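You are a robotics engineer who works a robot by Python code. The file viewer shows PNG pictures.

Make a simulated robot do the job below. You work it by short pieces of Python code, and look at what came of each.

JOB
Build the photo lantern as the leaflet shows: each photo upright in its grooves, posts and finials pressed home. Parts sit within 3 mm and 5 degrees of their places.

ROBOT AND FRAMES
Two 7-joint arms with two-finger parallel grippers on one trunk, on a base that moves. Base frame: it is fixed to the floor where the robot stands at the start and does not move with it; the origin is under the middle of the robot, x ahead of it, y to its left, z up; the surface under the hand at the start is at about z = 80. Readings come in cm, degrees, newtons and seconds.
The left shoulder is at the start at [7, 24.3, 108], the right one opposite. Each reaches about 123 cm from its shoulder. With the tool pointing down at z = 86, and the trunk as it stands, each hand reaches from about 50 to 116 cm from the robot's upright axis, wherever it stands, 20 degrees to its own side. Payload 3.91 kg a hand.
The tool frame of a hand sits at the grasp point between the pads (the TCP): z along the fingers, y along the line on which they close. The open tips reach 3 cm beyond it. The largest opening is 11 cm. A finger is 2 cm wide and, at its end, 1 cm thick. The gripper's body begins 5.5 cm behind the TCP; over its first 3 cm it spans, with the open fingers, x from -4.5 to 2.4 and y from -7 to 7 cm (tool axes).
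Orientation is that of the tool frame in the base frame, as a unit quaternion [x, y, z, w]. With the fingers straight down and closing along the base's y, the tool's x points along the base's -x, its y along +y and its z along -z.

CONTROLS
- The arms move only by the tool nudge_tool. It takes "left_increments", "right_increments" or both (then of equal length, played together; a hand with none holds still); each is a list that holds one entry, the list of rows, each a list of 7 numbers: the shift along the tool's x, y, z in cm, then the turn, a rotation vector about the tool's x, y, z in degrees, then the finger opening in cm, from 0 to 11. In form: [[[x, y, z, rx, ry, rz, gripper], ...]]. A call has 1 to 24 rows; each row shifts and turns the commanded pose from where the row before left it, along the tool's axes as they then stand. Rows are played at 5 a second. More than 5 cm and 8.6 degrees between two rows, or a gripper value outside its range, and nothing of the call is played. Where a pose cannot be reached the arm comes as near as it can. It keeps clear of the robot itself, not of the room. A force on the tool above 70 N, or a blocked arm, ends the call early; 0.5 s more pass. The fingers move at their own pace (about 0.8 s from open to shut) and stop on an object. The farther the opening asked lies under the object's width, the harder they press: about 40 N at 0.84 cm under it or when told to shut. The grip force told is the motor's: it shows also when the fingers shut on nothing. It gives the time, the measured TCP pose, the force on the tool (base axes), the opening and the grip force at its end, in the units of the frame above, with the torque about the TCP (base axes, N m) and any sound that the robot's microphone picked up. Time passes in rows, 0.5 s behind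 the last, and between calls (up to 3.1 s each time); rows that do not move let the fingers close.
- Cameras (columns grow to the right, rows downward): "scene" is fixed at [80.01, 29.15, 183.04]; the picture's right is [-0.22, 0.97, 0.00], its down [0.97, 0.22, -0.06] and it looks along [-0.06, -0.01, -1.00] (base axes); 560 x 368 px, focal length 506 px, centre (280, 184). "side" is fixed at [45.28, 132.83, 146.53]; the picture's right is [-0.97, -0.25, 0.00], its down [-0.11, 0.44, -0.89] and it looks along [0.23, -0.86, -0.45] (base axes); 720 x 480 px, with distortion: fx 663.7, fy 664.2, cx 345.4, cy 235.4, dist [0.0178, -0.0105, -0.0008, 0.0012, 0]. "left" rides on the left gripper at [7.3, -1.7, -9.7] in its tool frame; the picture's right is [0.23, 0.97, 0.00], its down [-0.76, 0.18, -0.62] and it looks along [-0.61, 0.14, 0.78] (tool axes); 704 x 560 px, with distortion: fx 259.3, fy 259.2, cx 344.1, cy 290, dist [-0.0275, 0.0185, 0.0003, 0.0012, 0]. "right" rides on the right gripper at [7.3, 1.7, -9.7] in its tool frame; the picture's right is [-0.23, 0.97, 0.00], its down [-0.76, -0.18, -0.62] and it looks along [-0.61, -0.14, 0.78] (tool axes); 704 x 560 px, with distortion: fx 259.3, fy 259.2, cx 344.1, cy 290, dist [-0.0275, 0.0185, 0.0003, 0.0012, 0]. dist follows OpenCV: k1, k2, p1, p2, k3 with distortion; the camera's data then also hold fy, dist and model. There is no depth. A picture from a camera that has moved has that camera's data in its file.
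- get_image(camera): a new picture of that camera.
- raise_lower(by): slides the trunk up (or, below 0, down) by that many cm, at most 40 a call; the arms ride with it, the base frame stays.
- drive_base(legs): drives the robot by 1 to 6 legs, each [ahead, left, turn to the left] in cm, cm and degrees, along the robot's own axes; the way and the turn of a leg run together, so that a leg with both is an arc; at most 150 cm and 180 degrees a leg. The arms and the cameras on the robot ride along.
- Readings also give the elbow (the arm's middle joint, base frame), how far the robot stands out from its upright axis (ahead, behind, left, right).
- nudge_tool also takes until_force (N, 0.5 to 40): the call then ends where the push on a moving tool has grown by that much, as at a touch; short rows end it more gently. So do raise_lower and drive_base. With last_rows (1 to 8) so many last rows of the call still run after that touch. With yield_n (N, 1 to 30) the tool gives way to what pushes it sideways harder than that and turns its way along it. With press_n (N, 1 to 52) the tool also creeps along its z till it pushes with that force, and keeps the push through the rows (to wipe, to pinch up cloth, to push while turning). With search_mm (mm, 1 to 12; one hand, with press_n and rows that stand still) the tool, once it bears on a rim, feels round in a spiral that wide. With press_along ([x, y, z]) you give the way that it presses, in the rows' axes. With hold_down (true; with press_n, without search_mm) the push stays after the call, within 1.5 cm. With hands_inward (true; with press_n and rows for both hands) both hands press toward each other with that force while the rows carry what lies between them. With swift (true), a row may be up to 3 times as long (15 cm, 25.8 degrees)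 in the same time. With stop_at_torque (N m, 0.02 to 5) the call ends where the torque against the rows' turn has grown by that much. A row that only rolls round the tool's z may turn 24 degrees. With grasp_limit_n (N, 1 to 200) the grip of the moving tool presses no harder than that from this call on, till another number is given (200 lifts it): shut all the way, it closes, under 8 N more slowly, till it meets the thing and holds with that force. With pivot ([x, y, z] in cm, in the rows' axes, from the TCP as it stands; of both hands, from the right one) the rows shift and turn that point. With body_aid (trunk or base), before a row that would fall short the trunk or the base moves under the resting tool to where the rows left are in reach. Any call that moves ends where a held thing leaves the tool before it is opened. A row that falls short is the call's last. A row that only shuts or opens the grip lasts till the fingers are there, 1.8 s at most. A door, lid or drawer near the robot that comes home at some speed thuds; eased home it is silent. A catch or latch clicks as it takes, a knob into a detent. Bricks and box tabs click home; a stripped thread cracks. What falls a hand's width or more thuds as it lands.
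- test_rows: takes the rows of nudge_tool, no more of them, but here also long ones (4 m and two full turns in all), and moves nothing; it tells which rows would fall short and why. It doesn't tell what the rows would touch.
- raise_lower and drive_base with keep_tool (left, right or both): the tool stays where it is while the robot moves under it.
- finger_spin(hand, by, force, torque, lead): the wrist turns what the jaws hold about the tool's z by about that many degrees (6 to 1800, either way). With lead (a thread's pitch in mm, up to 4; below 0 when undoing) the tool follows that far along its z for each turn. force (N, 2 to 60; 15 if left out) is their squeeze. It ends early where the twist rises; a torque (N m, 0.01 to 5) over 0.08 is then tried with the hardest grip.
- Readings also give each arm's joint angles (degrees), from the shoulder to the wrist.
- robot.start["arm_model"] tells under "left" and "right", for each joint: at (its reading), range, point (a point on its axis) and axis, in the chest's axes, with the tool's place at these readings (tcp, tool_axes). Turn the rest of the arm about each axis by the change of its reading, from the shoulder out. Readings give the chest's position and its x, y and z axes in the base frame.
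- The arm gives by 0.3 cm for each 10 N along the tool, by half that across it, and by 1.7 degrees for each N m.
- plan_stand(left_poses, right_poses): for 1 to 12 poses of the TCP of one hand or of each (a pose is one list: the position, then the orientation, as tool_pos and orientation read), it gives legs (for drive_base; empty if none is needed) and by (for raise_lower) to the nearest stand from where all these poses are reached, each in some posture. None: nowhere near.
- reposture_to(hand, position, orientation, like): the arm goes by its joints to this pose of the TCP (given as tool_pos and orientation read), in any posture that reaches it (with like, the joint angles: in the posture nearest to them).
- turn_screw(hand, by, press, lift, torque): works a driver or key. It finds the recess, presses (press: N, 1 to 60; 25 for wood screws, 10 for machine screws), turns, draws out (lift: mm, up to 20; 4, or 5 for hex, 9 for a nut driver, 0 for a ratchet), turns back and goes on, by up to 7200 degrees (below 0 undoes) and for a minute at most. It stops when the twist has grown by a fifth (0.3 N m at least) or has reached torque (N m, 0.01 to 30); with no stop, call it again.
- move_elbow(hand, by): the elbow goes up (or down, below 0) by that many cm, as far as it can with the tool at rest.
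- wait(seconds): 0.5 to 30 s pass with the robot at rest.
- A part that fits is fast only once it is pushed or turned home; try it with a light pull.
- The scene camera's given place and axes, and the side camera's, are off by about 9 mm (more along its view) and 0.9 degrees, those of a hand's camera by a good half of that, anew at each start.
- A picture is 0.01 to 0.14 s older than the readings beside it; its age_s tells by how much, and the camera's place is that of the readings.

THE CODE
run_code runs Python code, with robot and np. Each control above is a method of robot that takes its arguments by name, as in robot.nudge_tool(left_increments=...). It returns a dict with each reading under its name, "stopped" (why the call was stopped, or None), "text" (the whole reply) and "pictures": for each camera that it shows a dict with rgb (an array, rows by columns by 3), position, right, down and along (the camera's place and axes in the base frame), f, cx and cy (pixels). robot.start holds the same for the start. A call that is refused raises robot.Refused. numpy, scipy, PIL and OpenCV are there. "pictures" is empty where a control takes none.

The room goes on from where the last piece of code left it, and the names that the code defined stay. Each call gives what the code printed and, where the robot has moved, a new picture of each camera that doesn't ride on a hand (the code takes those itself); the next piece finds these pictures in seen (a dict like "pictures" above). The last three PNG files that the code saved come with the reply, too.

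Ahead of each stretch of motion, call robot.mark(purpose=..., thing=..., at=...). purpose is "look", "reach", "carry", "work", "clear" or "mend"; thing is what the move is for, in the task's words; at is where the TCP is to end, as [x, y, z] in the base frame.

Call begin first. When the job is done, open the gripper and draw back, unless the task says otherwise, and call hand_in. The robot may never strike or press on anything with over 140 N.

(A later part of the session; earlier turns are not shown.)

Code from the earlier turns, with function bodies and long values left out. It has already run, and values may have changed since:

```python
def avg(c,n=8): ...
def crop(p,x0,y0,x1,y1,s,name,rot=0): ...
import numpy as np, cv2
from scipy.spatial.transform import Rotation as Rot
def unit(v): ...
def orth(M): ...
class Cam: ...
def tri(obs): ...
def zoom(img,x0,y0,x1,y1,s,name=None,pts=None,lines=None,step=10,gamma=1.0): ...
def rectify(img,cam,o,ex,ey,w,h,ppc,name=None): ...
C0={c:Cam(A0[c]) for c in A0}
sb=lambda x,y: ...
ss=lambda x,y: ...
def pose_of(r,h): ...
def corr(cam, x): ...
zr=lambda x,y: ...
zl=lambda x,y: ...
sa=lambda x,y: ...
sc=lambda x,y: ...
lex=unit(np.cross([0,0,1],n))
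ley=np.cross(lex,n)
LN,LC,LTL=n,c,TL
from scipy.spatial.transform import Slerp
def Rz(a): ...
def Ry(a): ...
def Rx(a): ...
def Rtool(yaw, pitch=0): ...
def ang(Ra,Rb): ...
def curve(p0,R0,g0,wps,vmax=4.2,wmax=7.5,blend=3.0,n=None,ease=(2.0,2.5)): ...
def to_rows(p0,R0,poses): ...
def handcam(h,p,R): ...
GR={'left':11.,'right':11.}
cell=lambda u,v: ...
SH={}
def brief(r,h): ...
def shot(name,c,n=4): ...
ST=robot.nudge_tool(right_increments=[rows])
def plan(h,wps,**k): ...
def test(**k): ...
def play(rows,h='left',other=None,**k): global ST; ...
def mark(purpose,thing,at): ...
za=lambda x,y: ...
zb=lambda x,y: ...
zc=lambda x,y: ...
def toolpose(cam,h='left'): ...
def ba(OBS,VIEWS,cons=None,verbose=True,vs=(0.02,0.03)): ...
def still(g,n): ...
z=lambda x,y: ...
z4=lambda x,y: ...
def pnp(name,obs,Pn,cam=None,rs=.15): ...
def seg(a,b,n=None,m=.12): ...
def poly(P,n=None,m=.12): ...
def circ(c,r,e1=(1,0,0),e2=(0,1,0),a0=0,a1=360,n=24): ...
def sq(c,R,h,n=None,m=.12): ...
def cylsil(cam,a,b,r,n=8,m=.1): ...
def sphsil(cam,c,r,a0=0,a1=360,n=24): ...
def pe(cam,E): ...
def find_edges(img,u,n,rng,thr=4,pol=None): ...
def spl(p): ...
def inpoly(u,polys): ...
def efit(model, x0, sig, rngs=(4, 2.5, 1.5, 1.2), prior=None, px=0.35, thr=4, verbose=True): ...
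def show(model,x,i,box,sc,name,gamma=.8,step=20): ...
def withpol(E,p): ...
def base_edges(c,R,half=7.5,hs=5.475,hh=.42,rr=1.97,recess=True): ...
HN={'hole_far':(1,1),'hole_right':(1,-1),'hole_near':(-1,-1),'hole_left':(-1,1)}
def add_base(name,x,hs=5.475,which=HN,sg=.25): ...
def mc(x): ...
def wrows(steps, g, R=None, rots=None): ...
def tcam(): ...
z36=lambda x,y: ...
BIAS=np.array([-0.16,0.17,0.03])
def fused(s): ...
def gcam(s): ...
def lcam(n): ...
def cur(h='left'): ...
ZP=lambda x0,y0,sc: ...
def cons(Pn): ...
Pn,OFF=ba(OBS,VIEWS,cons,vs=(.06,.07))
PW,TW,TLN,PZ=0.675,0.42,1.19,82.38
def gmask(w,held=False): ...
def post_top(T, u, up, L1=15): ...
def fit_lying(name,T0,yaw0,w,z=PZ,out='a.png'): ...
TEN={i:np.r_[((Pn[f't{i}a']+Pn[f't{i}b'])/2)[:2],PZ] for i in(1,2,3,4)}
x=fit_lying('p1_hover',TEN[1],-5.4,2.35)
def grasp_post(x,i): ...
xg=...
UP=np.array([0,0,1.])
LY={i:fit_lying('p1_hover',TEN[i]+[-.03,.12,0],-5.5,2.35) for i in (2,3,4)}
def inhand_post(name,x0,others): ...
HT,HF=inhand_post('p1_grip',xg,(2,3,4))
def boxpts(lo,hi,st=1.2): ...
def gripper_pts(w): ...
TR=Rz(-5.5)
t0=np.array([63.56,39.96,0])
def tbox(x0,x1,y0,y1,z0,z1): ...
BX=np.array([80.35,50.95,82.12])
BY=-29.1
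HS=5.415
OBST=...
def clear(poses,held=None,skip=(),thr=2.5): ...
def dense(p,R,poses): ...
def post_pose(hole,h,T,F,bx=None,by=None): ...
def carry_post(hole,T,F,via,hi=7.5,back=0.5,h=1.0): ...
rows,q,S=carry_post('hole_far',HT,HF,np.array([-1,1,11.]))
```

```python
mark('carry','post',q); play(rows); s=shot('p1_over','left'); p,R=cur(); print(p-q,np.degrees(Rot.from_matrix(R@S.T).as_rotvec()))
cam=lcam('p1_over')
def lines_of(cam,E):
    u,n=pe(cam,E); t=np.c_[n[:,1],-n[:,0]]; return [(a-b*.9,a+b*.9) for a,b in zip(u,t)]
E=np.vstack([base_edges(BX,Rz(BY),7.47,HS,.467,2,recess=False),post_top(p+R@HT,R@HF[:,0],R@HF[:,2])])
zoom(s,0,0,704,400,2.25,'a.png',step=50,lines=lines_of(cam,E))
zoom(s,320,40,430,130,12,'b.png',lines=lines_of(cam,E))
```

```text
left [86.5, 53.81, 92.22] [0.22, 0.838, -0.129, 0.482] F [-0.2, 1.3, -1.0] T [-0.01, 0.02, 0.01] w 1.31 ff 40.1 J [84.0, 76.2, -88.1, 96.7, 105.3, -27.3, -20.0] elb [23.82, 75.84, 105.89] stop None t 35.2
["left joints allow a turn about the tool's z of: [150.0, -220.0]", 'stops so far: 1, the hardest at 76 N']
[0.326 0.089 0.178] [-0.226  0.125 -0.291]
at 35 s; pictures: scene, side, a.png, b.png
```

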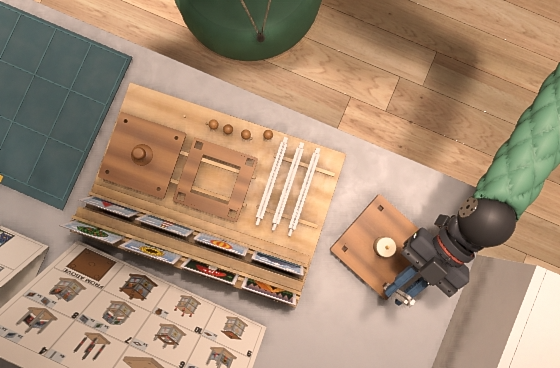

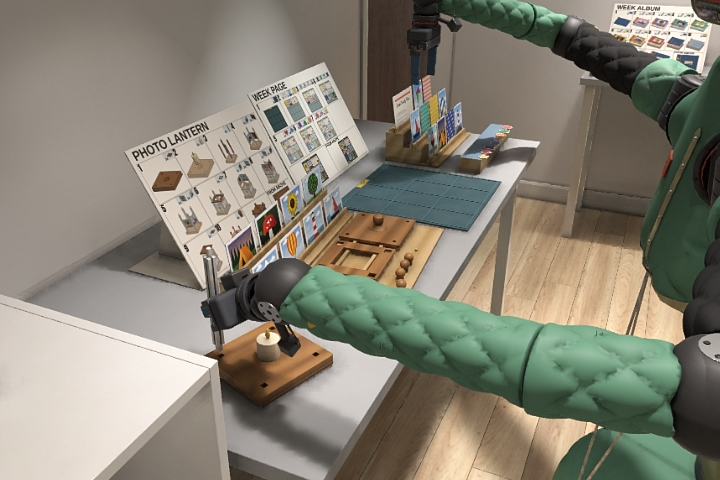

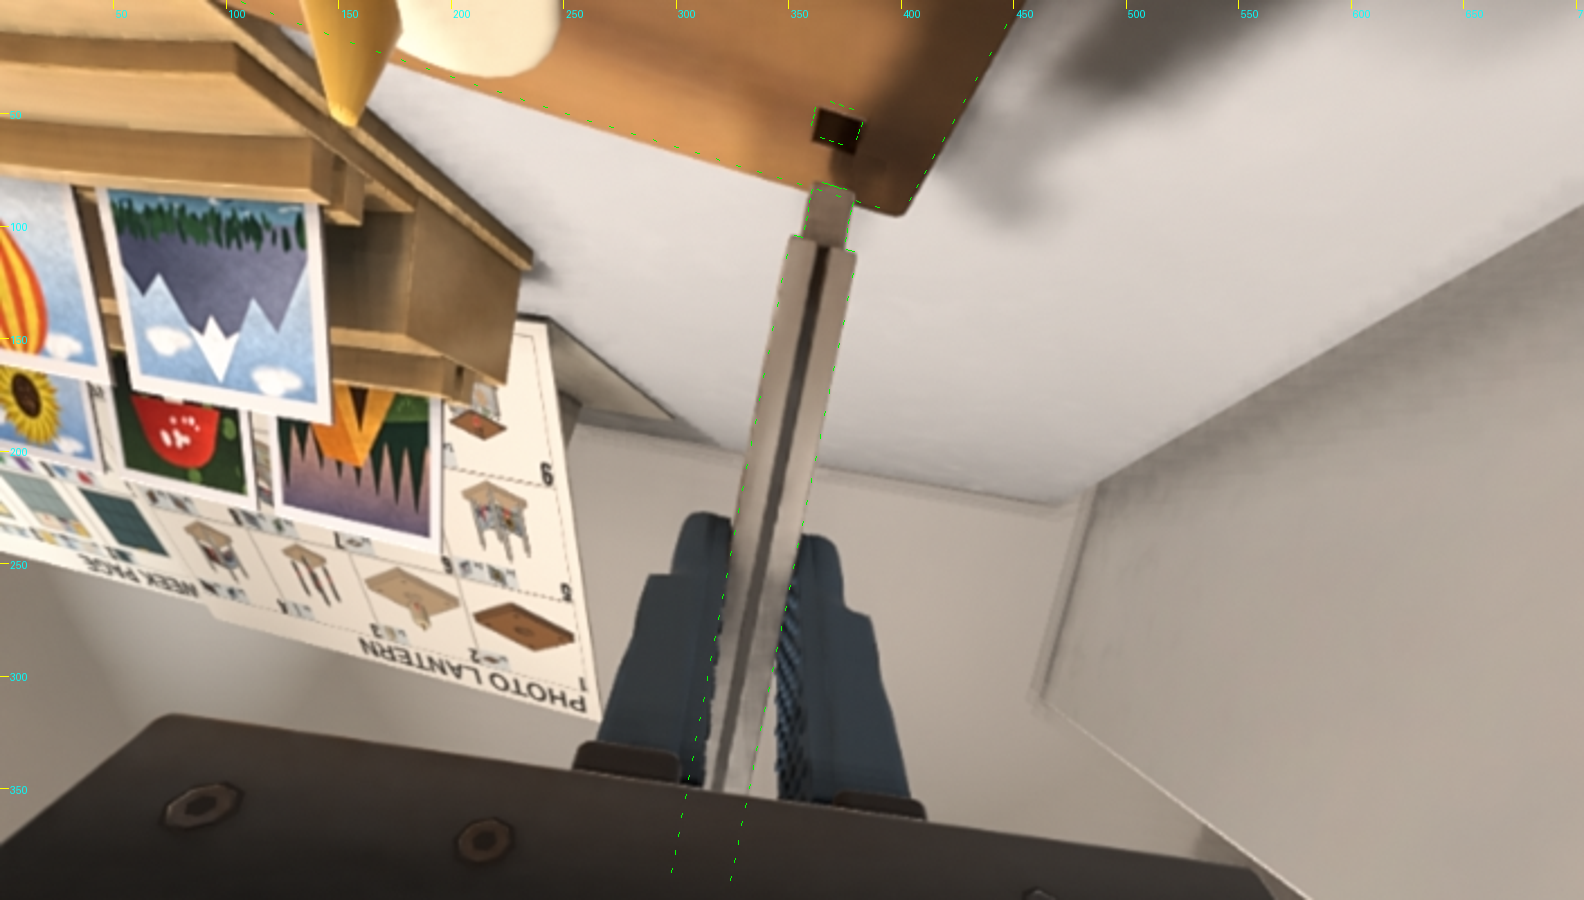

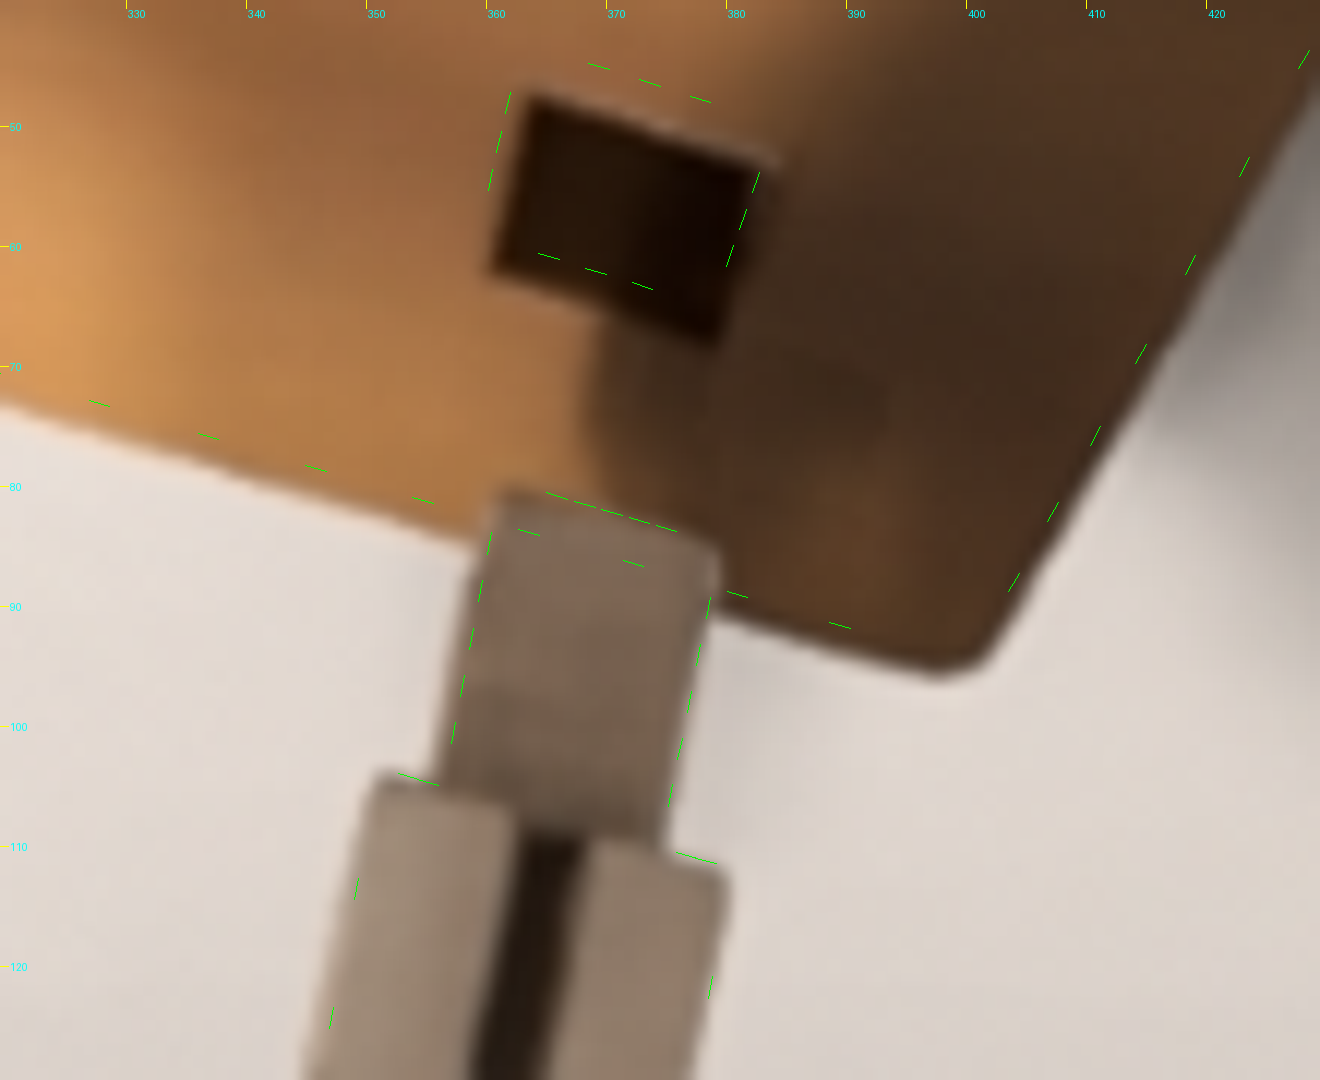

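```python
zoom(s,30,60,280,280,5.5,'a.png',gamma=.9)
sc=shot('p1_sc','scene',8); sd=shot('p1_sd','side',8)
zoom(sc,325,185,445,320,9,'b.png',gamma=.8); zoom(sd,190,230,345,420,7,'c.png',gamma=.8)
```

```text
at 35 s; pictures: a.png, b.png, c.png
```

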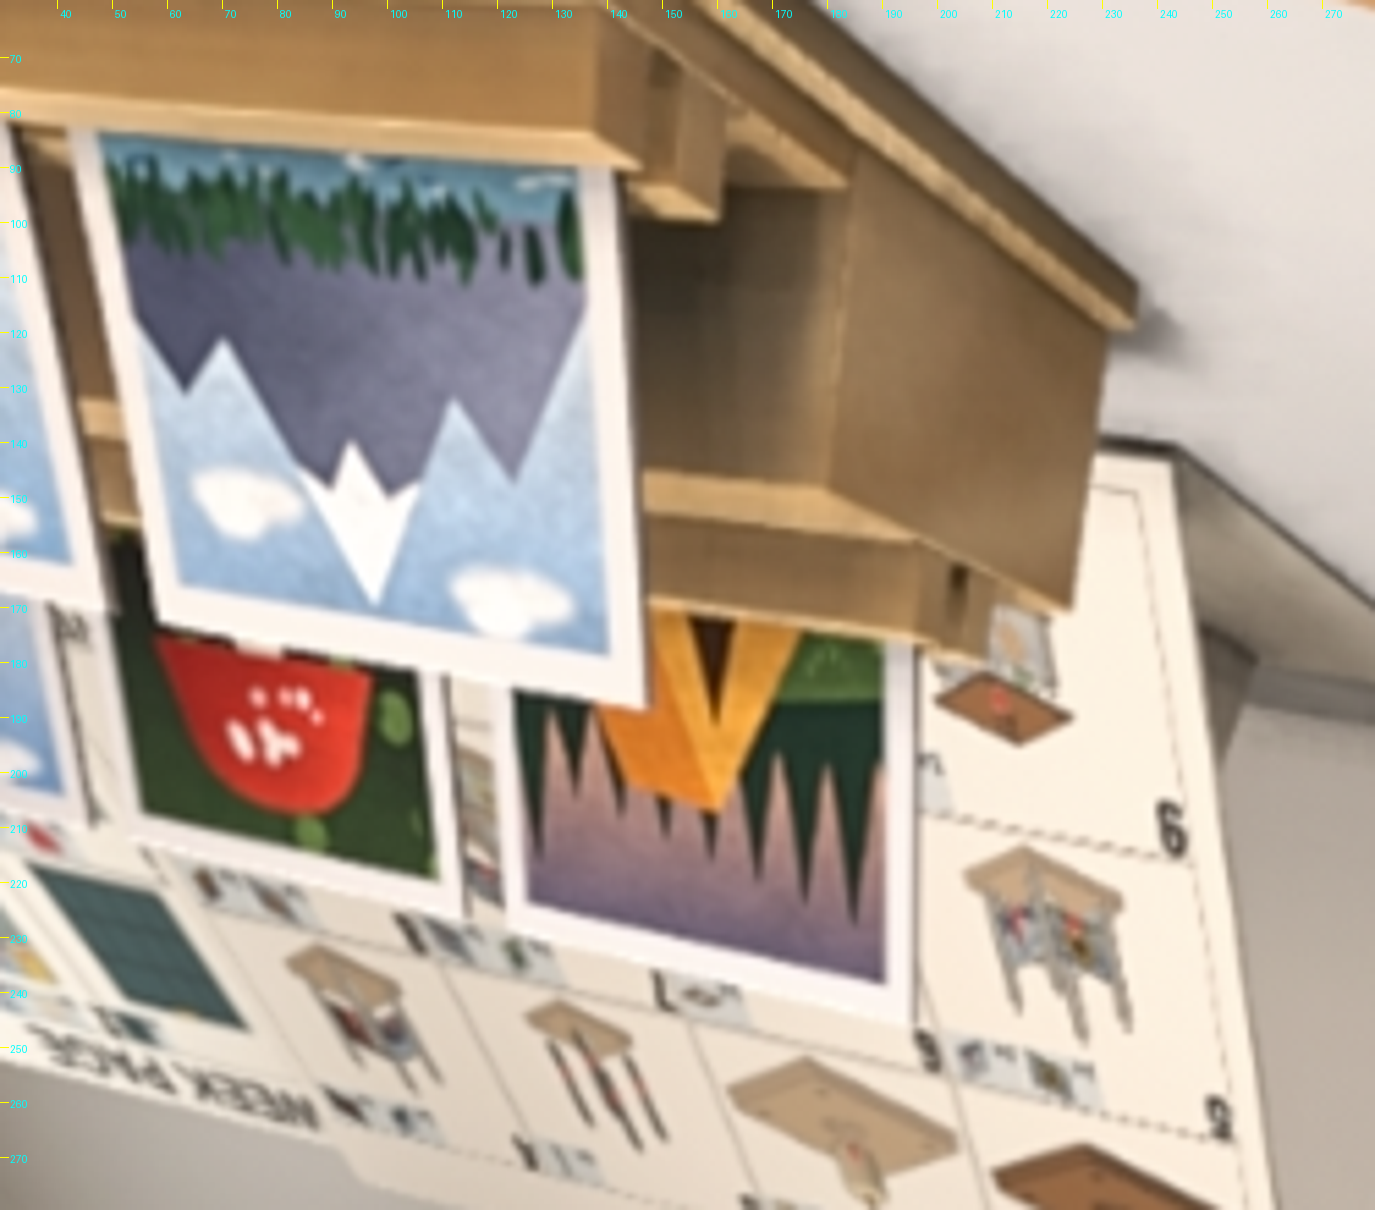

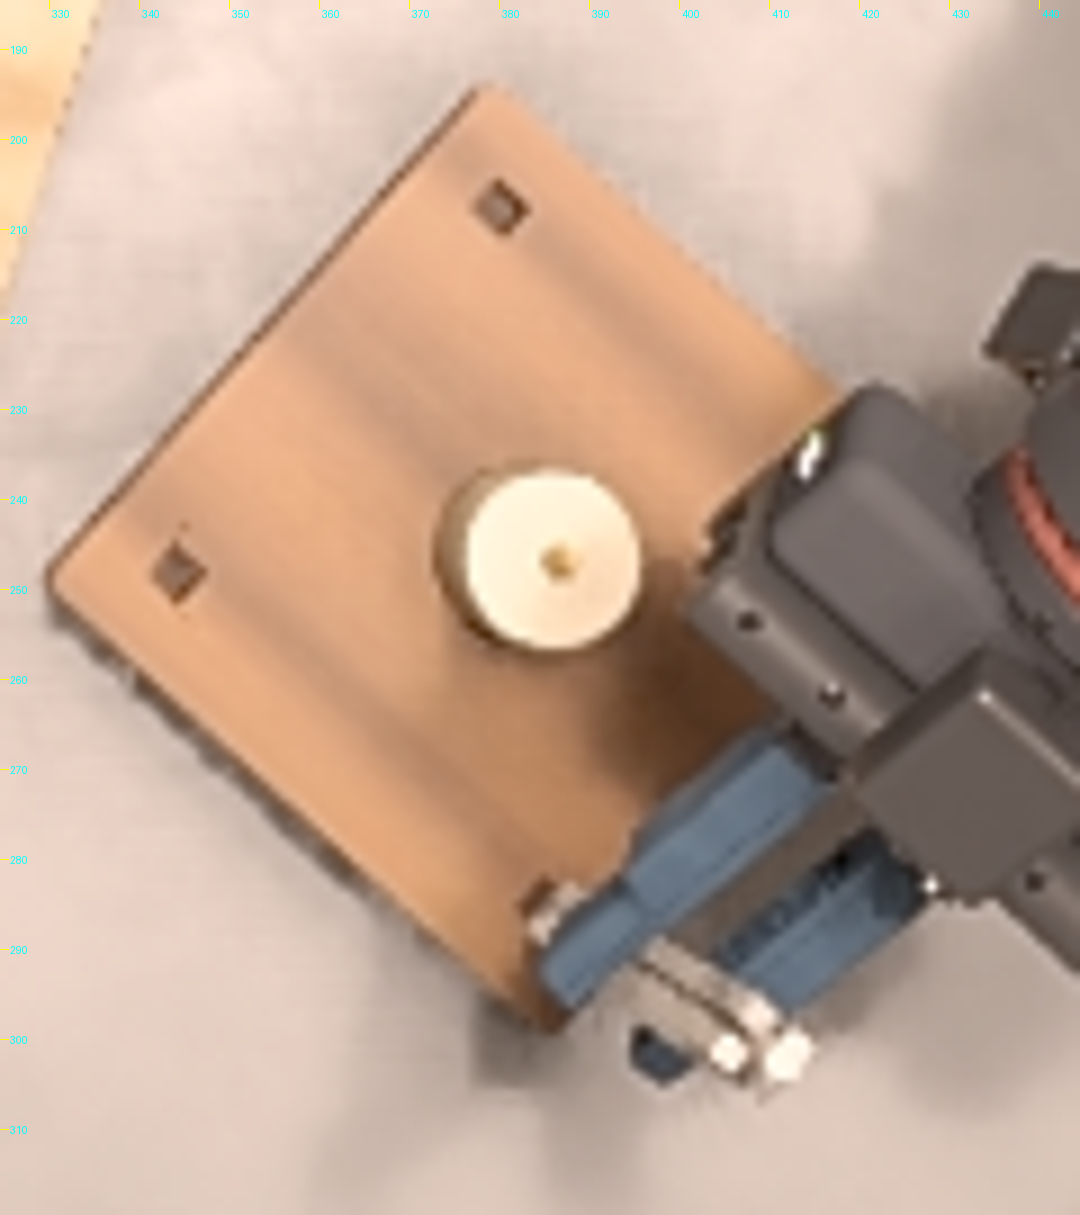

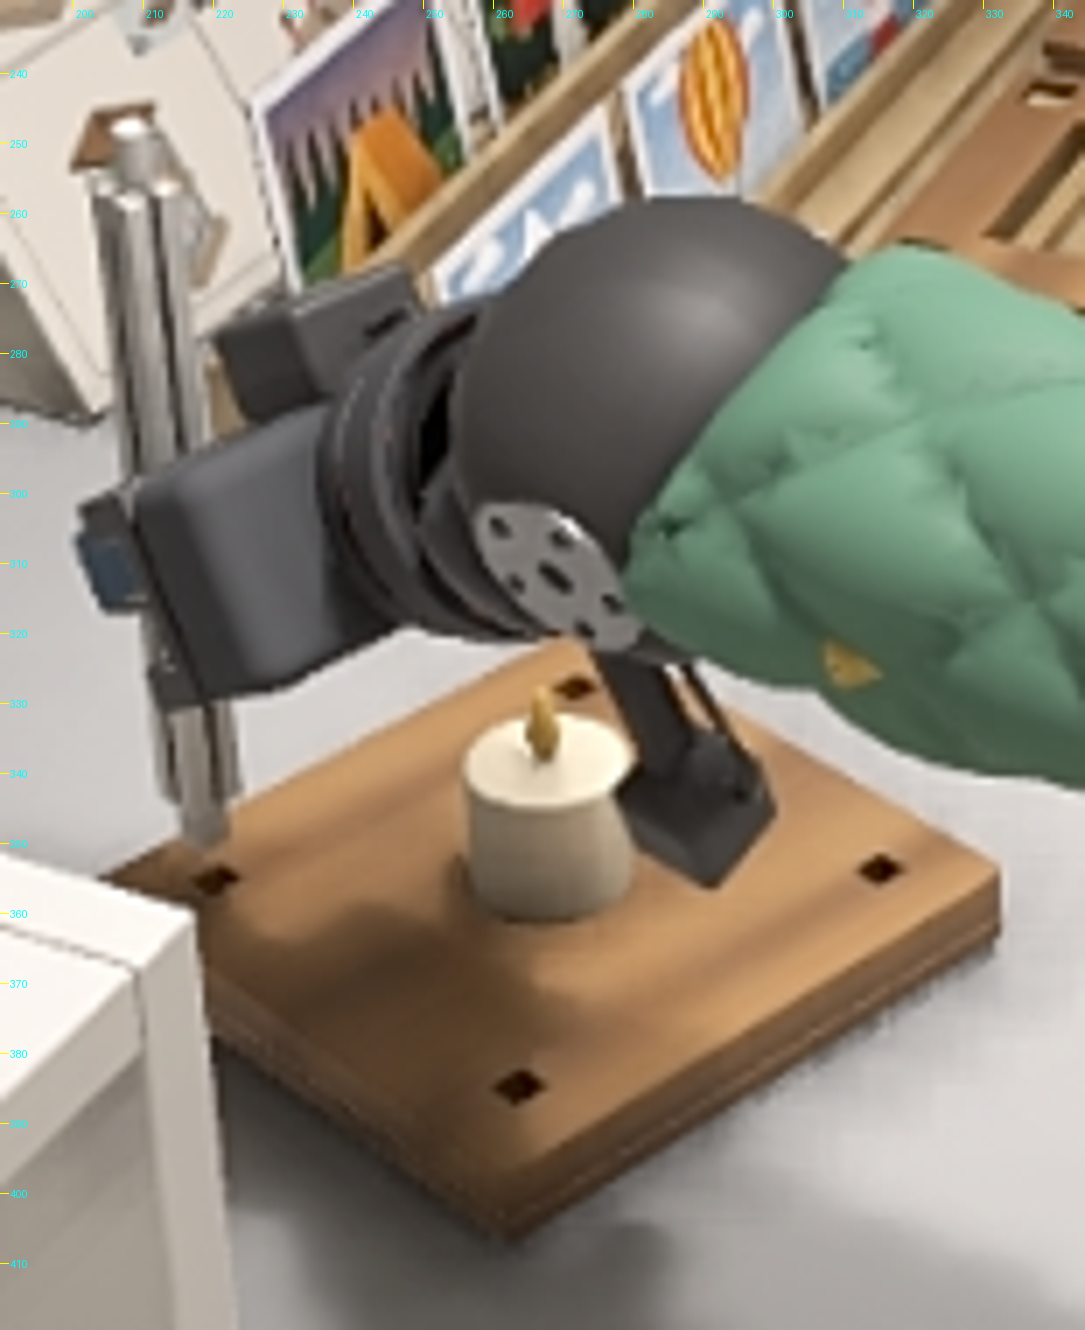

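```python
def prism_sil(cam,a,b,e1,e2,h,n=8,m=.1):
    ax=unit(b-a); v=cam.pos-(a+b)/2; w=unit(np.cross(ax,v)); cs=[h*(i*e1+j*e2) for i in(1,-1) for j in(1,-1)]
    d=[((a+c-cam.pos)@w)/-((a+c-cam.pos)@unit(v-ax*(v@ax))) for c in cs]
    return [seg(a+cs[k],b+cs[k],n,m) for k in(int(np.argmin(d)),int(np.argmax(d)))]
def far_edges(cam,c,R,half,hs,hh):
    # top outline + holes; for sides that face the camera the outline is a crease and is kept too
    return base_edges(c,R,half,hs,hh,2,recess=False)
def hullmask(cam,P,grow=2):
    u=cam.proj(P).astype(np.float32); c=cv2.convexHull(u)[:,0]; d=c-c.mean(0); return [tuple(q) for q in c+grow*d/np.linalg.norm(d,axis=1,keepdims=True)]
def armmask(cam,p,R,w,st=None):
    G=gripper_pts(w); M=[hullmask(cam,p+G[k]@R.T) for k in G]
    st=st or ST; e=np.array(st['left_elbow']); wr=p-19*R[:,2]; sp=np.random.RandomState(1).randn(60,3); sp/=np.linalg.norm(sp,axis=1,keepdims=True)
    M.append(hullmask(cam,np.vstack([e+7.5*sp,wr+5.5*sp]))); return M
def candlemask(cam): return hullmask(cam,BX+np.vstack([circ([0,0,z],2.1)[:,:3] for z in(0,3.2)]+[[[0,0,5.4]]]),2.5)
CABM=[(0,290),(220,358),(232,480),(0,480)]
def fit_over(name,T,F,hole,posts=(),out=True):
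    s=SH[name]; cam=lcam(name); p,R=fused(s); sd=shot(name+'_sd','side',8); cs0=corr(C0['side'],OFF['side'])
    T0=p+R@T; u,v,up=(R@F).T
    pm=lambda c,g:hullmask(c,T0+boxpts([0,-.68,-.68],[18.6,.68,.68],3)@(R@F).T,g)
    om=lambda c:[hullmask(c,BX+boxpts([HN[k][0]*HS-.7,HN[k][1]*HS-.7,0],[HN[k][0]*HS+.7,HN[k][1]*HS+.7,17.5],9)@Rz(BY).T,2) for k in posts]
    mh=gmask(1.35)+[pm(cam,3),[(0,0),(255,0),(245,36),(160,62),(0,62)] if hole in('hole_far',) else [(0,0),(1,0),(0,1)]]
    if hole!='hole_far' and (BX+[0,0,3]-cam.pos)@cam.R[:,2]>3: mh.append(candlemask(cam))
    ms=armmask(cs0,p,R,1.3)+[CABM,candlemask(cs0)]+om(cs0)
    def m(x):
        c=x[:3]; B=Rz(x[3]); cs=cs0.copy(pos=cs0.pos+x[4:7]); Tp=T0+x[7:10]
        Es=np.vstack(prism_sil(cs,Tp+1.3*u,Tp+5*u,v,up,PW,10)+prism_sil(cs,Tp,Tp+1.1*u,v,up,TW,4,.2)+prism_sil(cs,Tp+13*u,Tp+17*u,v,up,PW,4))
        return [(s,cam,base_edges(c,B,7.47,HS,.467,2,recess=False),mh+om(cam)),(s,cam,post_top(Tp,u,up,7),gmask(1.35)),
                (sd,cs,base_edges(c,B,7.47,HS,.467,2,recess=False),ms+[pm(cs0,1)]),(sd,cs,Es,ms)]
    x=efit(m,np.r_[BX,BY,0,0,0,0,0,0],[.4,.4,.25,1,.4,.4,.4,.05,.05,.05],rngs=(4,3,2,1.2,1))
    H=x[:3]+Rz(x[3])@np.array([HN[hole][0]*HS,HN[hole][1]*HS,0]); d=H-(T0+x[7:10])
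    print('hole - tenon',d,'base axes',Rz(x[3]).T@d)
    if out:
        uv=cam.proj(H); show(m,x,0,(uv[0]-70,uv[1]-45,uv[0]+70,uv[1]+70),8,'a.png',step=10)
        uv=cs0.proj(H); show(m,x,2,(uv[0]-50,uv[1]-60,uv[0]+70,uv[1]+50),9,'b.png',step=10)
    return x,d
x,d=fit_over('p1_over',HT,HF,'hole_far')
```

```text
fit [(37, 0.12), (55, 0.14), (97, 0.07), (22, 0.21)] x [ 80.454  50.971  82.193 -29.18    0.242  -0.296  -0.15   -0.049  -0.044   0.013] sd [0.029 0.014 0.019 0.075 0.054 0.098 0.085 0.026 0.013 0.017]
hole - tenon [-0.147  0.007 -1.119] base axes [-0.132 -0.065 -1.119]
at 35 s; pictures: a.png, b.png
```

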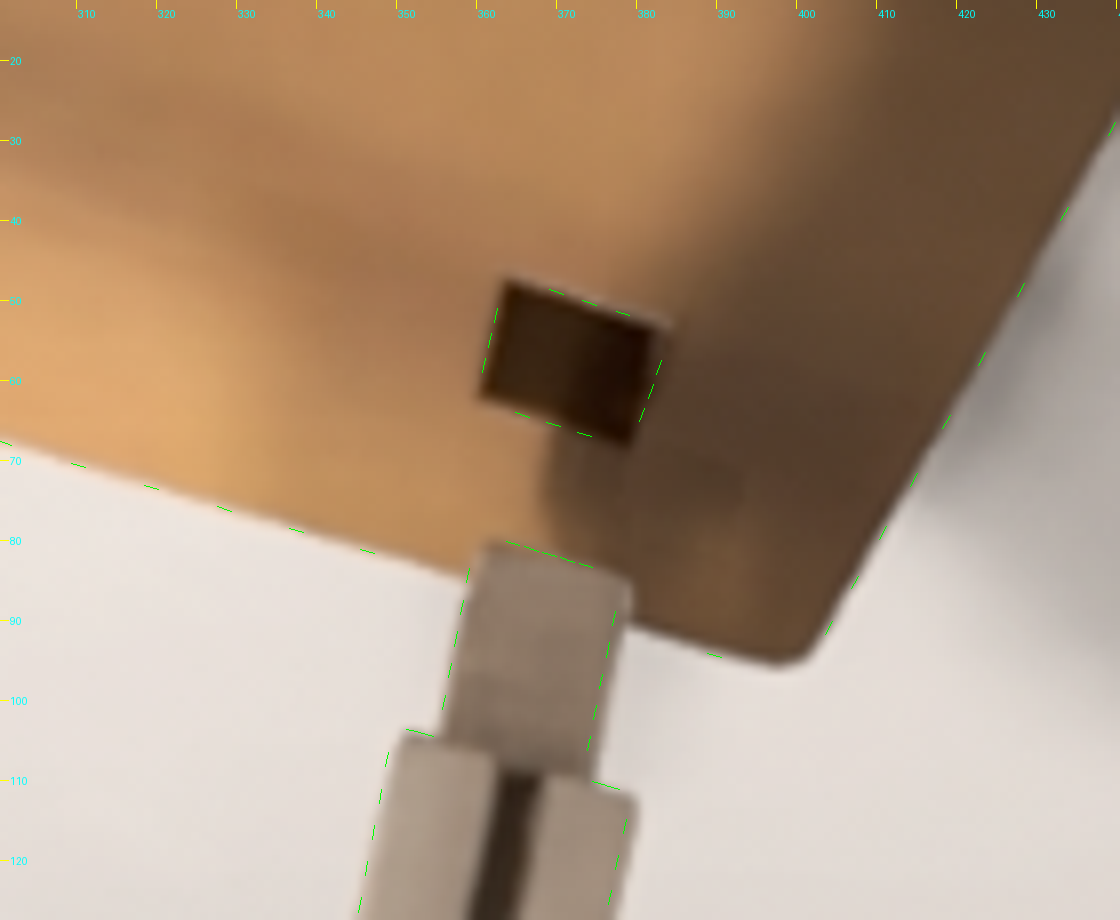

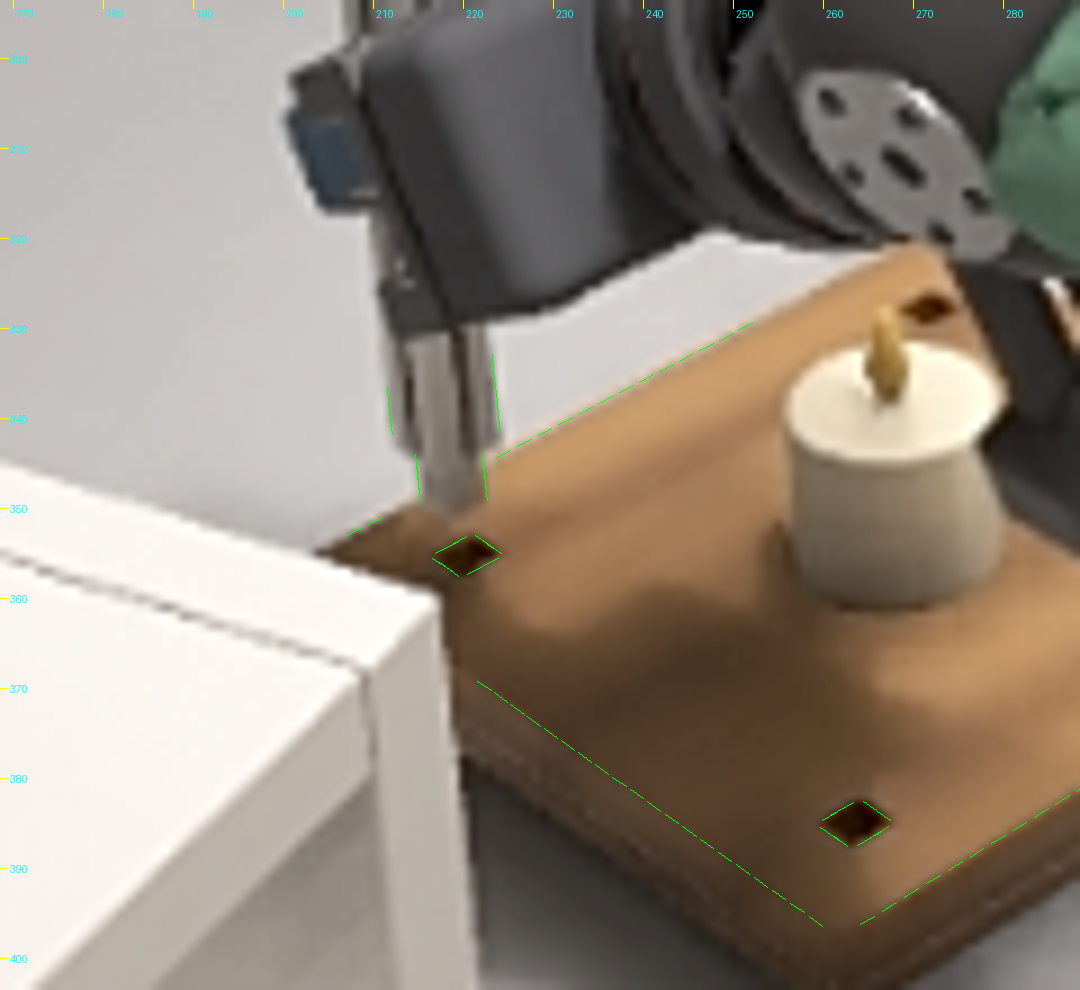

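```python
def fit_over(name,T,F,hole,posts=(),out=True,zs=.12):
    s=SH[name]; cam=lcam(name); p,R=fused(s); sd=shot(name+'_sd','side',8); cs0=corr(C0['side'],OFF['side'])
    T0=p+R@T; u,v,up=(R@F).T
    pm=lambda c,g:hullmask(c,T0+boxpts([0,-.68,-.68],[18.6,.68,.68],3)@(R@F).T,g)
    tm=lambda c,g:[hullmask(c,T0+boxpts([0,-.42,-.42],[1.2,.42,.42],3)@(R@F).T,g),hullmask(c,T0+boxpts([1.2,-.68,-.68],[10,.68,.68],3)@(R@F).T,g)]
    om=lambda c:[hullmask(c,BX+boxpts([HN[k][0]*HS-.7,HN[k][1]*HS-.7,0],[HN[k][0]*HS+.7,HN[k][1]*HS+.7,17.5],9)@Rz(BY).T,2) for k in posts]
    mh=gmask(1.35)+tm(cam,3)+om(cam)+[candlemask(cam)]
    ms=armmask(cs0,p,R,1.3)+[CABM,candlemask(cs0)]+om(cs0)
    def m(x):
        c=x[:3]; B=Rz(x[3]); cs=cs0.copy(pos=cs0.pos+x[4:7]); Tp=T0+x[7]*u+x[8]*v+x[9]*up
        Es=np.vstack(prism_sil(cs,Tp+1.3*u,Tp+5*u,v,up,PW,10)+prism_sil(cs,Tp,Tp+1.1*u,v,up,TW,4,.2)+prism_sil(cs,Tp+13*u,Tp+17*u,v,up,PW,4))
        Eh=np.vstack(prism_sil(cam,Tp+1.5*u,Tp+6*u,v,up,PW,10)+[seg(Tp+TW*(up-v),Tp+TW*(up+v),4,.25)])
        return [(s,cam,base_edges(c,B,7.47,HS,.475,2,recess=False),mh),(s,cam,Eh,gmask(1.35)),
                (sd,cs,base_edges(c,B,7.47,HS,.475,2,recess=False),ms+tm(cs0,1.5)),(sd,cs,Es,ms)]
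    x=efit(m,np.r_[BX,BY,.2,-.3,-.15,0,0,0],[.4,.4,zs,1,.3,.3,.3,.03,.02,.03],rngs=(4,3,2,1.2,1))
    H=x[:3]+Rz(x[3])@np.array([HN[hole][0]*HS,HN[hole][1]*HS,0]); T2=T+F@x[7:10]; d=H-(p+R@T2)
    print('hole - tenon, base axes',Rz(x[3]).T@d,'post axis',u)
    if out:
        uv=cam.proj(H); show(m,x,0,(uv[0]-60,uv[1]-35,uv[0]+60,uv[1]+60),8,'a.png',step=10)
        uv=cs0.proj(H); show(m,x,2,(uv[0]-40,uv[1]-45,uv[0]+50,uv[1]+25),9,'b.png',step=10)
    return x,T2
x,T2=fit_over('p1_over',HT,HF,'hole_far',out=False)
def lower_to(name,x,T,F,hole,h,n=3,**k):
    p,R=fused(SH[name]); q,S=post_pose(hole,h,T,F,x[:3],x[3]); mark('carry','post',q)
    mid=q.copy(); mid[2]=p[2]+(q[2]-p[2])*.5
    play(to_rows(p,R,[(mid,S,0)]+[(mid+(q-mid)*t,S,0) for t in np.linspace(0,1,n)[1:]]),**k); print('cmd',q-p,'got',cur()[0]-p)
lower_to('p1_over',x,T2,HF,'hole_far',.3)
shot('p1_over2','left'); x,T2=fit_over('p1_over2',HT,HF,'hole_far')
```

```text
fit [(40, 0.12), (23, 0.3), (97, 0.08), (21, 0.19)] x [ 80.517  50.95   82.153 -29.164   0.311  -0.323  -0.197   0.004  -0.011   0.016] sd [0.028 0.014 0.018 0.075 0.052 0.094 0.081 0.015 0.005 0.023]
hole - tenon, base axes [-0.073 -0.103 -1.15 ] post axis [0.002 0.004 1.   ]
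left [86.4, 53.7, 91.33] [0.223, 0.837, -0.124, 0.484] F [-0.4, 0.0, -0.6] T [-0.03, 0.02, -0.01] w 1.31 ff 39.9 J [83.3, 76.2, -88.3, 97.0, 104.4, -26.3, -19.9] elb [23.79, 75.85, 105.6] stop None t 36.3
["left joints allow a turn about the tool's z of: [150.0, -220.0]", 'stops so far: 1, the hardest at 76 N']
cmd [-0.137 -0.095 -0.849] got [-0.094 -0.057 -0.824]
fit [(32, 0.08), (24, 0.26), (82, 0.07), (24, 0.14)] x [ 80.572  51.009  82.24  -29.248   0.384  -0.305  -0.145   0.006  -0.012   0.005] sd [0.028 0.013 0.016 0.08  0.057 0.104 0.09  0.015 0.005 0.023]
hole - tenon, base axes [-0.012 -0.043 -0.242] post axis [-0.005 -0.006  1.   ]
at 36 s; pictures: scene, side, a.png, b.png
```

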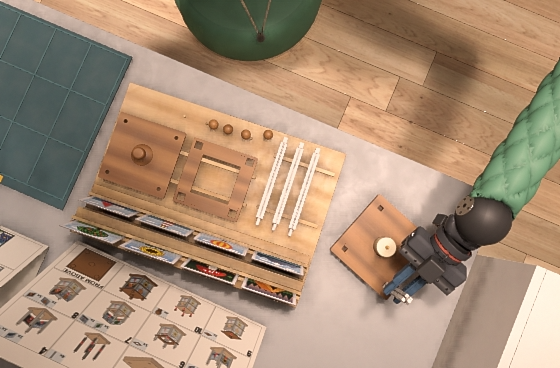

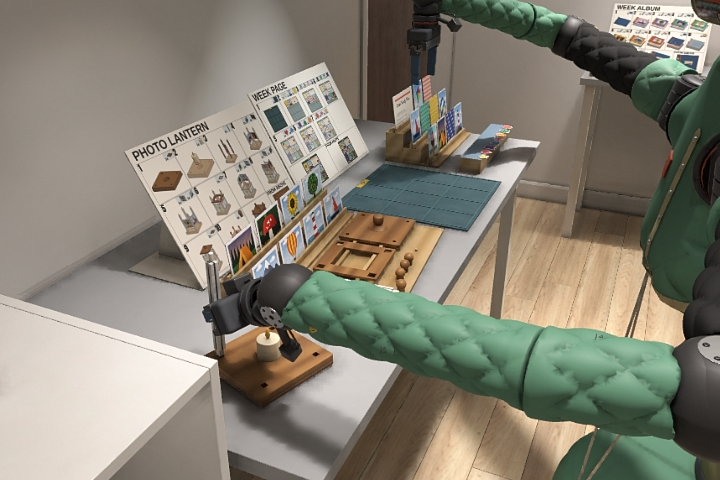

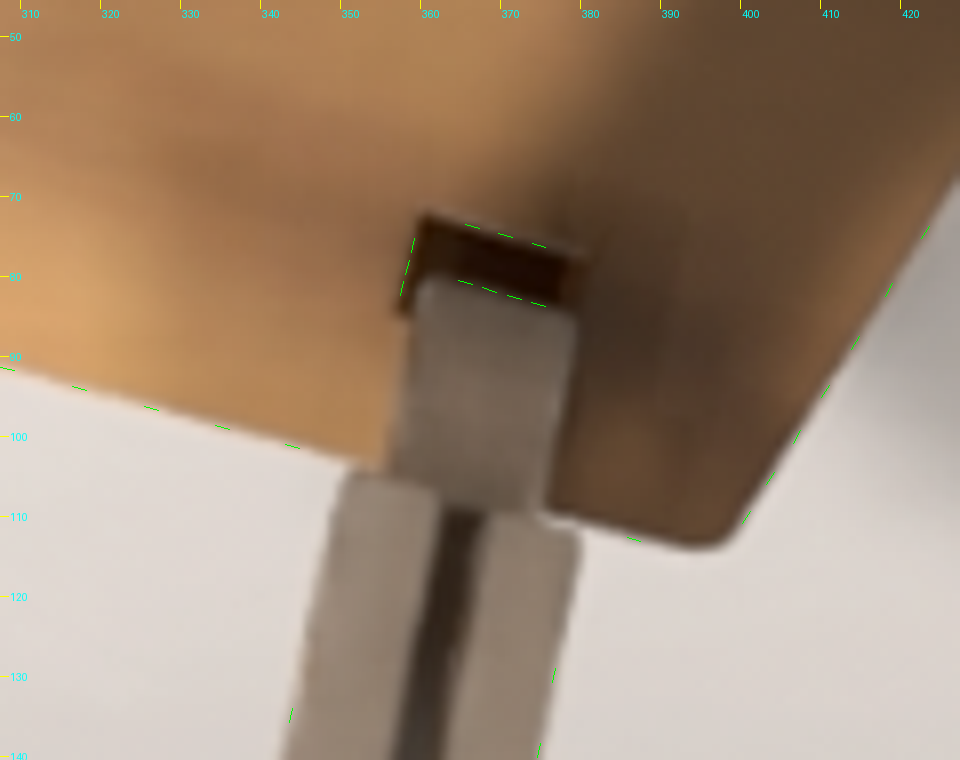

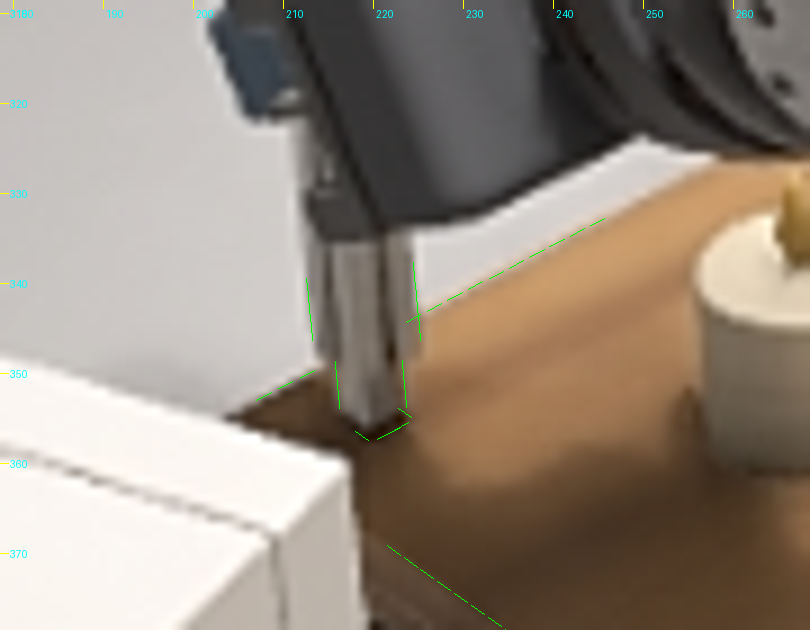

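```python
p0,R=cur(); B=Rz(BY)
mark('work','post',p0+[0,0,-1.45])
rows=wrows([B@np.array([-.012,-.04,-.08])]+[[0,0,-.16]]*10,0,R)
play(rows,until_force=5); p,R=cur(); print(p-p0)
shot('p1_in','left'); x,T2=fit_over('p1_in',HT,HF,'hole_far')
```

```text
left [86.26, 53.48, 90.04] [0.223, 0.837, -0.126, 0.483] F [0.4, 1.7, 0.2] T [-0.15, 0.03, -0.04] w 1.31 ff 39.5 J [81.9, 76.1, -88.1, 97.0, 104.6, -25.3, -20.4] elb [23.76, 75.9, 105.04] stop stopped in row 11 (left hand): the force on the tool changed by as much as was asked; the commanded pose now lies on the row's line, as far along as the tool got t 39.3
["left joints allow a turn about the tool's z of: [150.0, -230.0]", 'heard: snap', 'stops so far: 1, the hardest at 76 N', "stopped in row 11 (left hand): the force on the tool changed by as much as was asked; the commanded pose now lies on the row's line, as far along as the tool got"]
[-0.172 -0.271 -1.389]
fit [(27, 0.09), (20, 0.24), (51, 0.09), (19, 0.17)] x [ 80.372  50.804  82.259 -29.73    0.291  -0.385  -0.112   0.     -0.01    0.027] sd [0.042 0.015 0.019 0.082 0.086 0.157 0.139 0.03  0.005 0.028]
hole - tenon, base axes [ 0.001 -0.004  1.173] post axis [-0.002 -0.002  1.   ]
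at 39 s; pictures: scene, side, a.png, b.png
```

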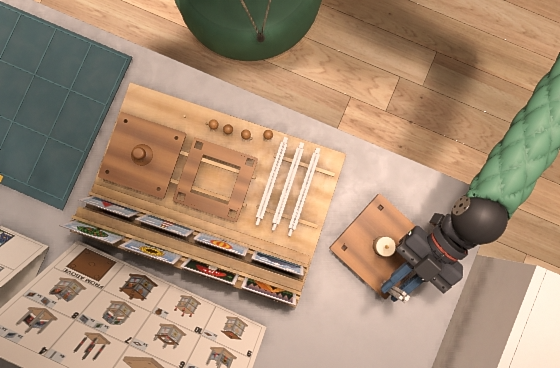

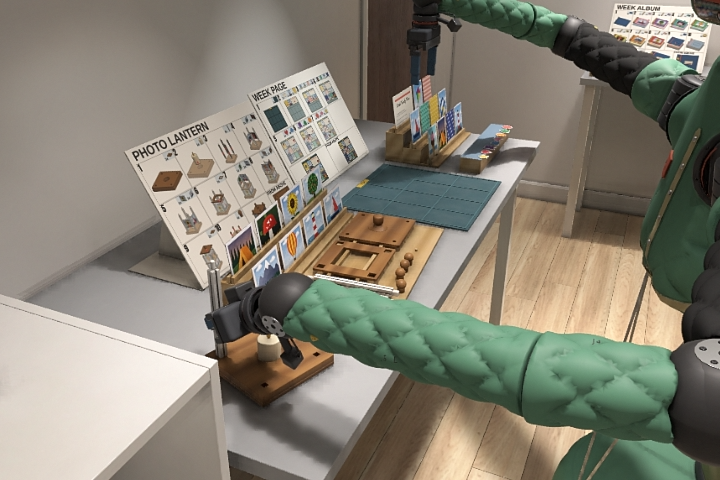

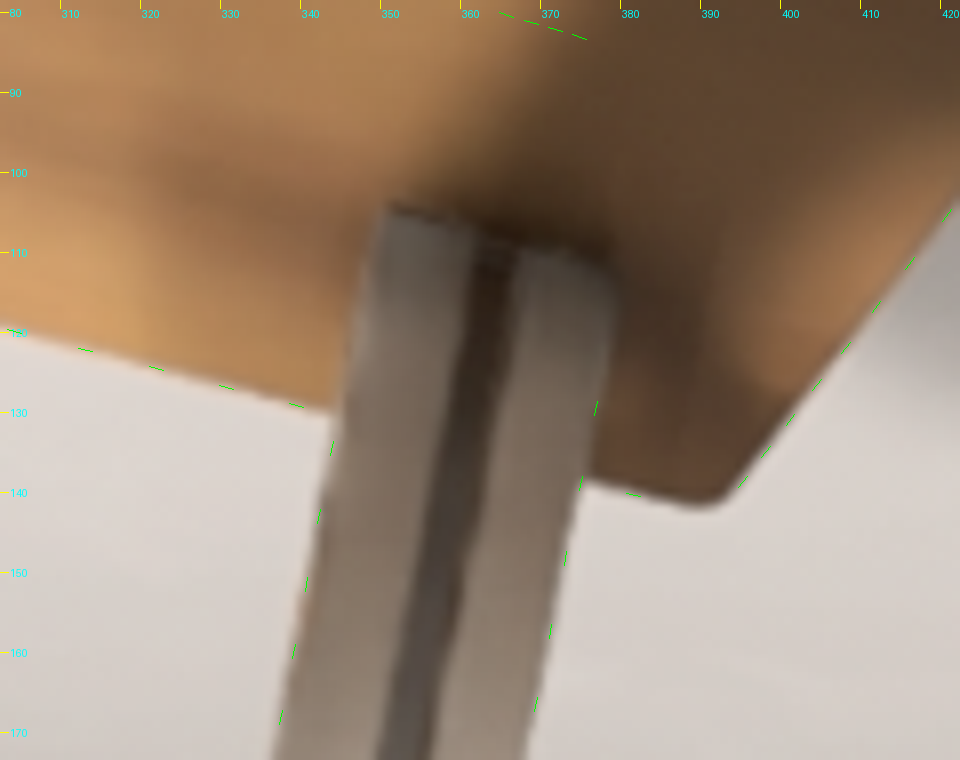

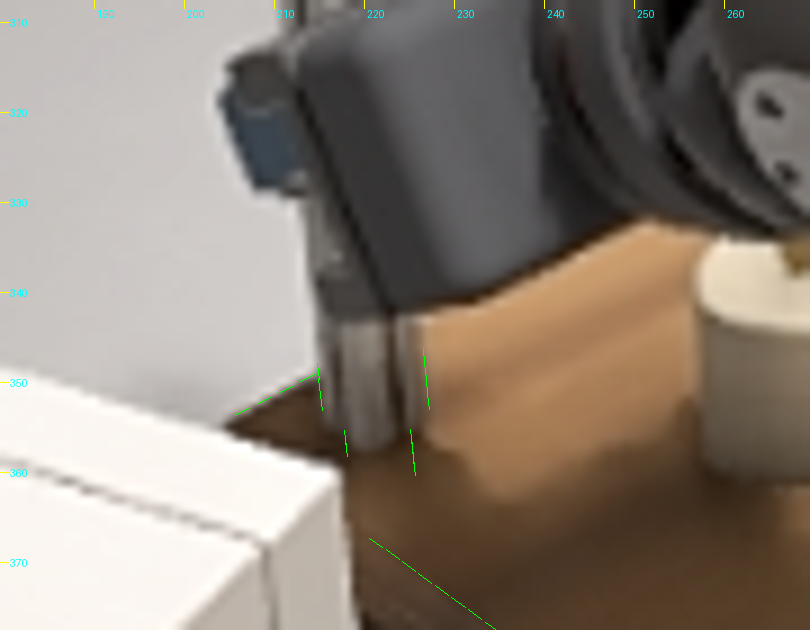

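```python
def fit_base_scene(posts=(),extra=(),out=None,arm=True):
    global BX,BY
    s=shot('tmp_sc','scene',6); cam=corr(C0['scene'],OFF['scene']); p,R=cur()
    mk=(armmask(cam,p,R,GR['left']) if arm else [])+[hullmask(cam,BX+boxpts([HN[k][0]*HS-.7,HN[k][1]*HS-.7,0],[HN[k][0]*HS+.7,HN[k][1]*HS+.7,17.5],9)@Rz(BY).T,2) for k in posts]+list(extra)
    def m(x):
        E=base_edges(np.r_[x[:2],82.15],Rz(x[2]),7.47,HS,.475,2,recess=False); E=np.vstack([E[:30],E[30:60],E[90:]]) if False else E
        return [(s,cam,E,mk+[[(300,225),(345,225),(345,275),(300,275)]])]
    x=efit(m,np.r_[BX[:2],BY],[1,1,3],rngs=(3,2,1.2,1))
    if out: show(m,x,0,(320,180,450,320),8,out,step=10)
    return x
def set_base(c,yaw,posts):
    global BX,BY
    BX=np.array(c,float); BY=yaw; B=Rz(BY)
    OBST['base']=(BX-[0,0,1],B,np.array([7.5,7.5,1])); OBST['candle']=(BX+[0,0,2.5],np.eye(3),np.array([1.9,1.9,2.7]))
    for k in posts: OBST[k]=(BX+B@np.array([HN[k][0]*HS,HN[k][1]*HS,8.7]),B,np.array([.7,.7,8.7]))
POSTS=['hole_far']; set_base([80.4,50.85,82.2],-29.6,POSTS)
def post_hover(i):
    x=LY[i]; Rg=Rtool(x[2],-30); return np.r_[x[:2],PZ]+8*Rz(x[2])[:,0]-1.8*Rg[:,2]+[0,0,3.6],Rg
def to_rows(p0,R0,poses):
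    rows=[]; p,R=np.array(p0,float)-R0@BIAS,R0
    for q,S,g in poses:
        q=q-S@BIAS
        rows.append([float(v) for v in np.r_[R.T@(q-p),np.degrees(Rot.from_matrix(R.T@S).as_rotvec()),min(max(g,0),11)]]); p,R=q,S
    return rows
def leave_post_plan(i,via):
    p,R=cur(); p1=p-4.5*R[:,2]; a=curve(p,R,3,[(p1,R,3)],ease=(1.5,1))
    hov,Rg=post_hover(i); sl=Slerp([0,1],Rot.from_matrix([R,Rg]))
    b=curve(p1,R,3,[(p1*.6+hov*.4+via,sl(.4).as_matrix(),2.8),(hov+[0,0,3.5],sl(.92).as_matrix(),2.4),(hov,Rg,2.4)],blend=3,ease=(1.5,3))
    clear(dense(p1,R,b),skip=('tray',)); return still(3,2)+to_rows(p,R,a),p1,to_rows(p1,R,b),hov
ra,p1,rb,hov=leave_post_plan(2,np.array([-4,0,4.])); print(len(rb)); test(left=ra+rb)
```

```text
clearances {('fing', 'hole_far'): (1.8, 0), ('fing', 'parts'): (1.24, 29)} of 30
15
every row is in reach
at 39 s; pictures: scene, side
```

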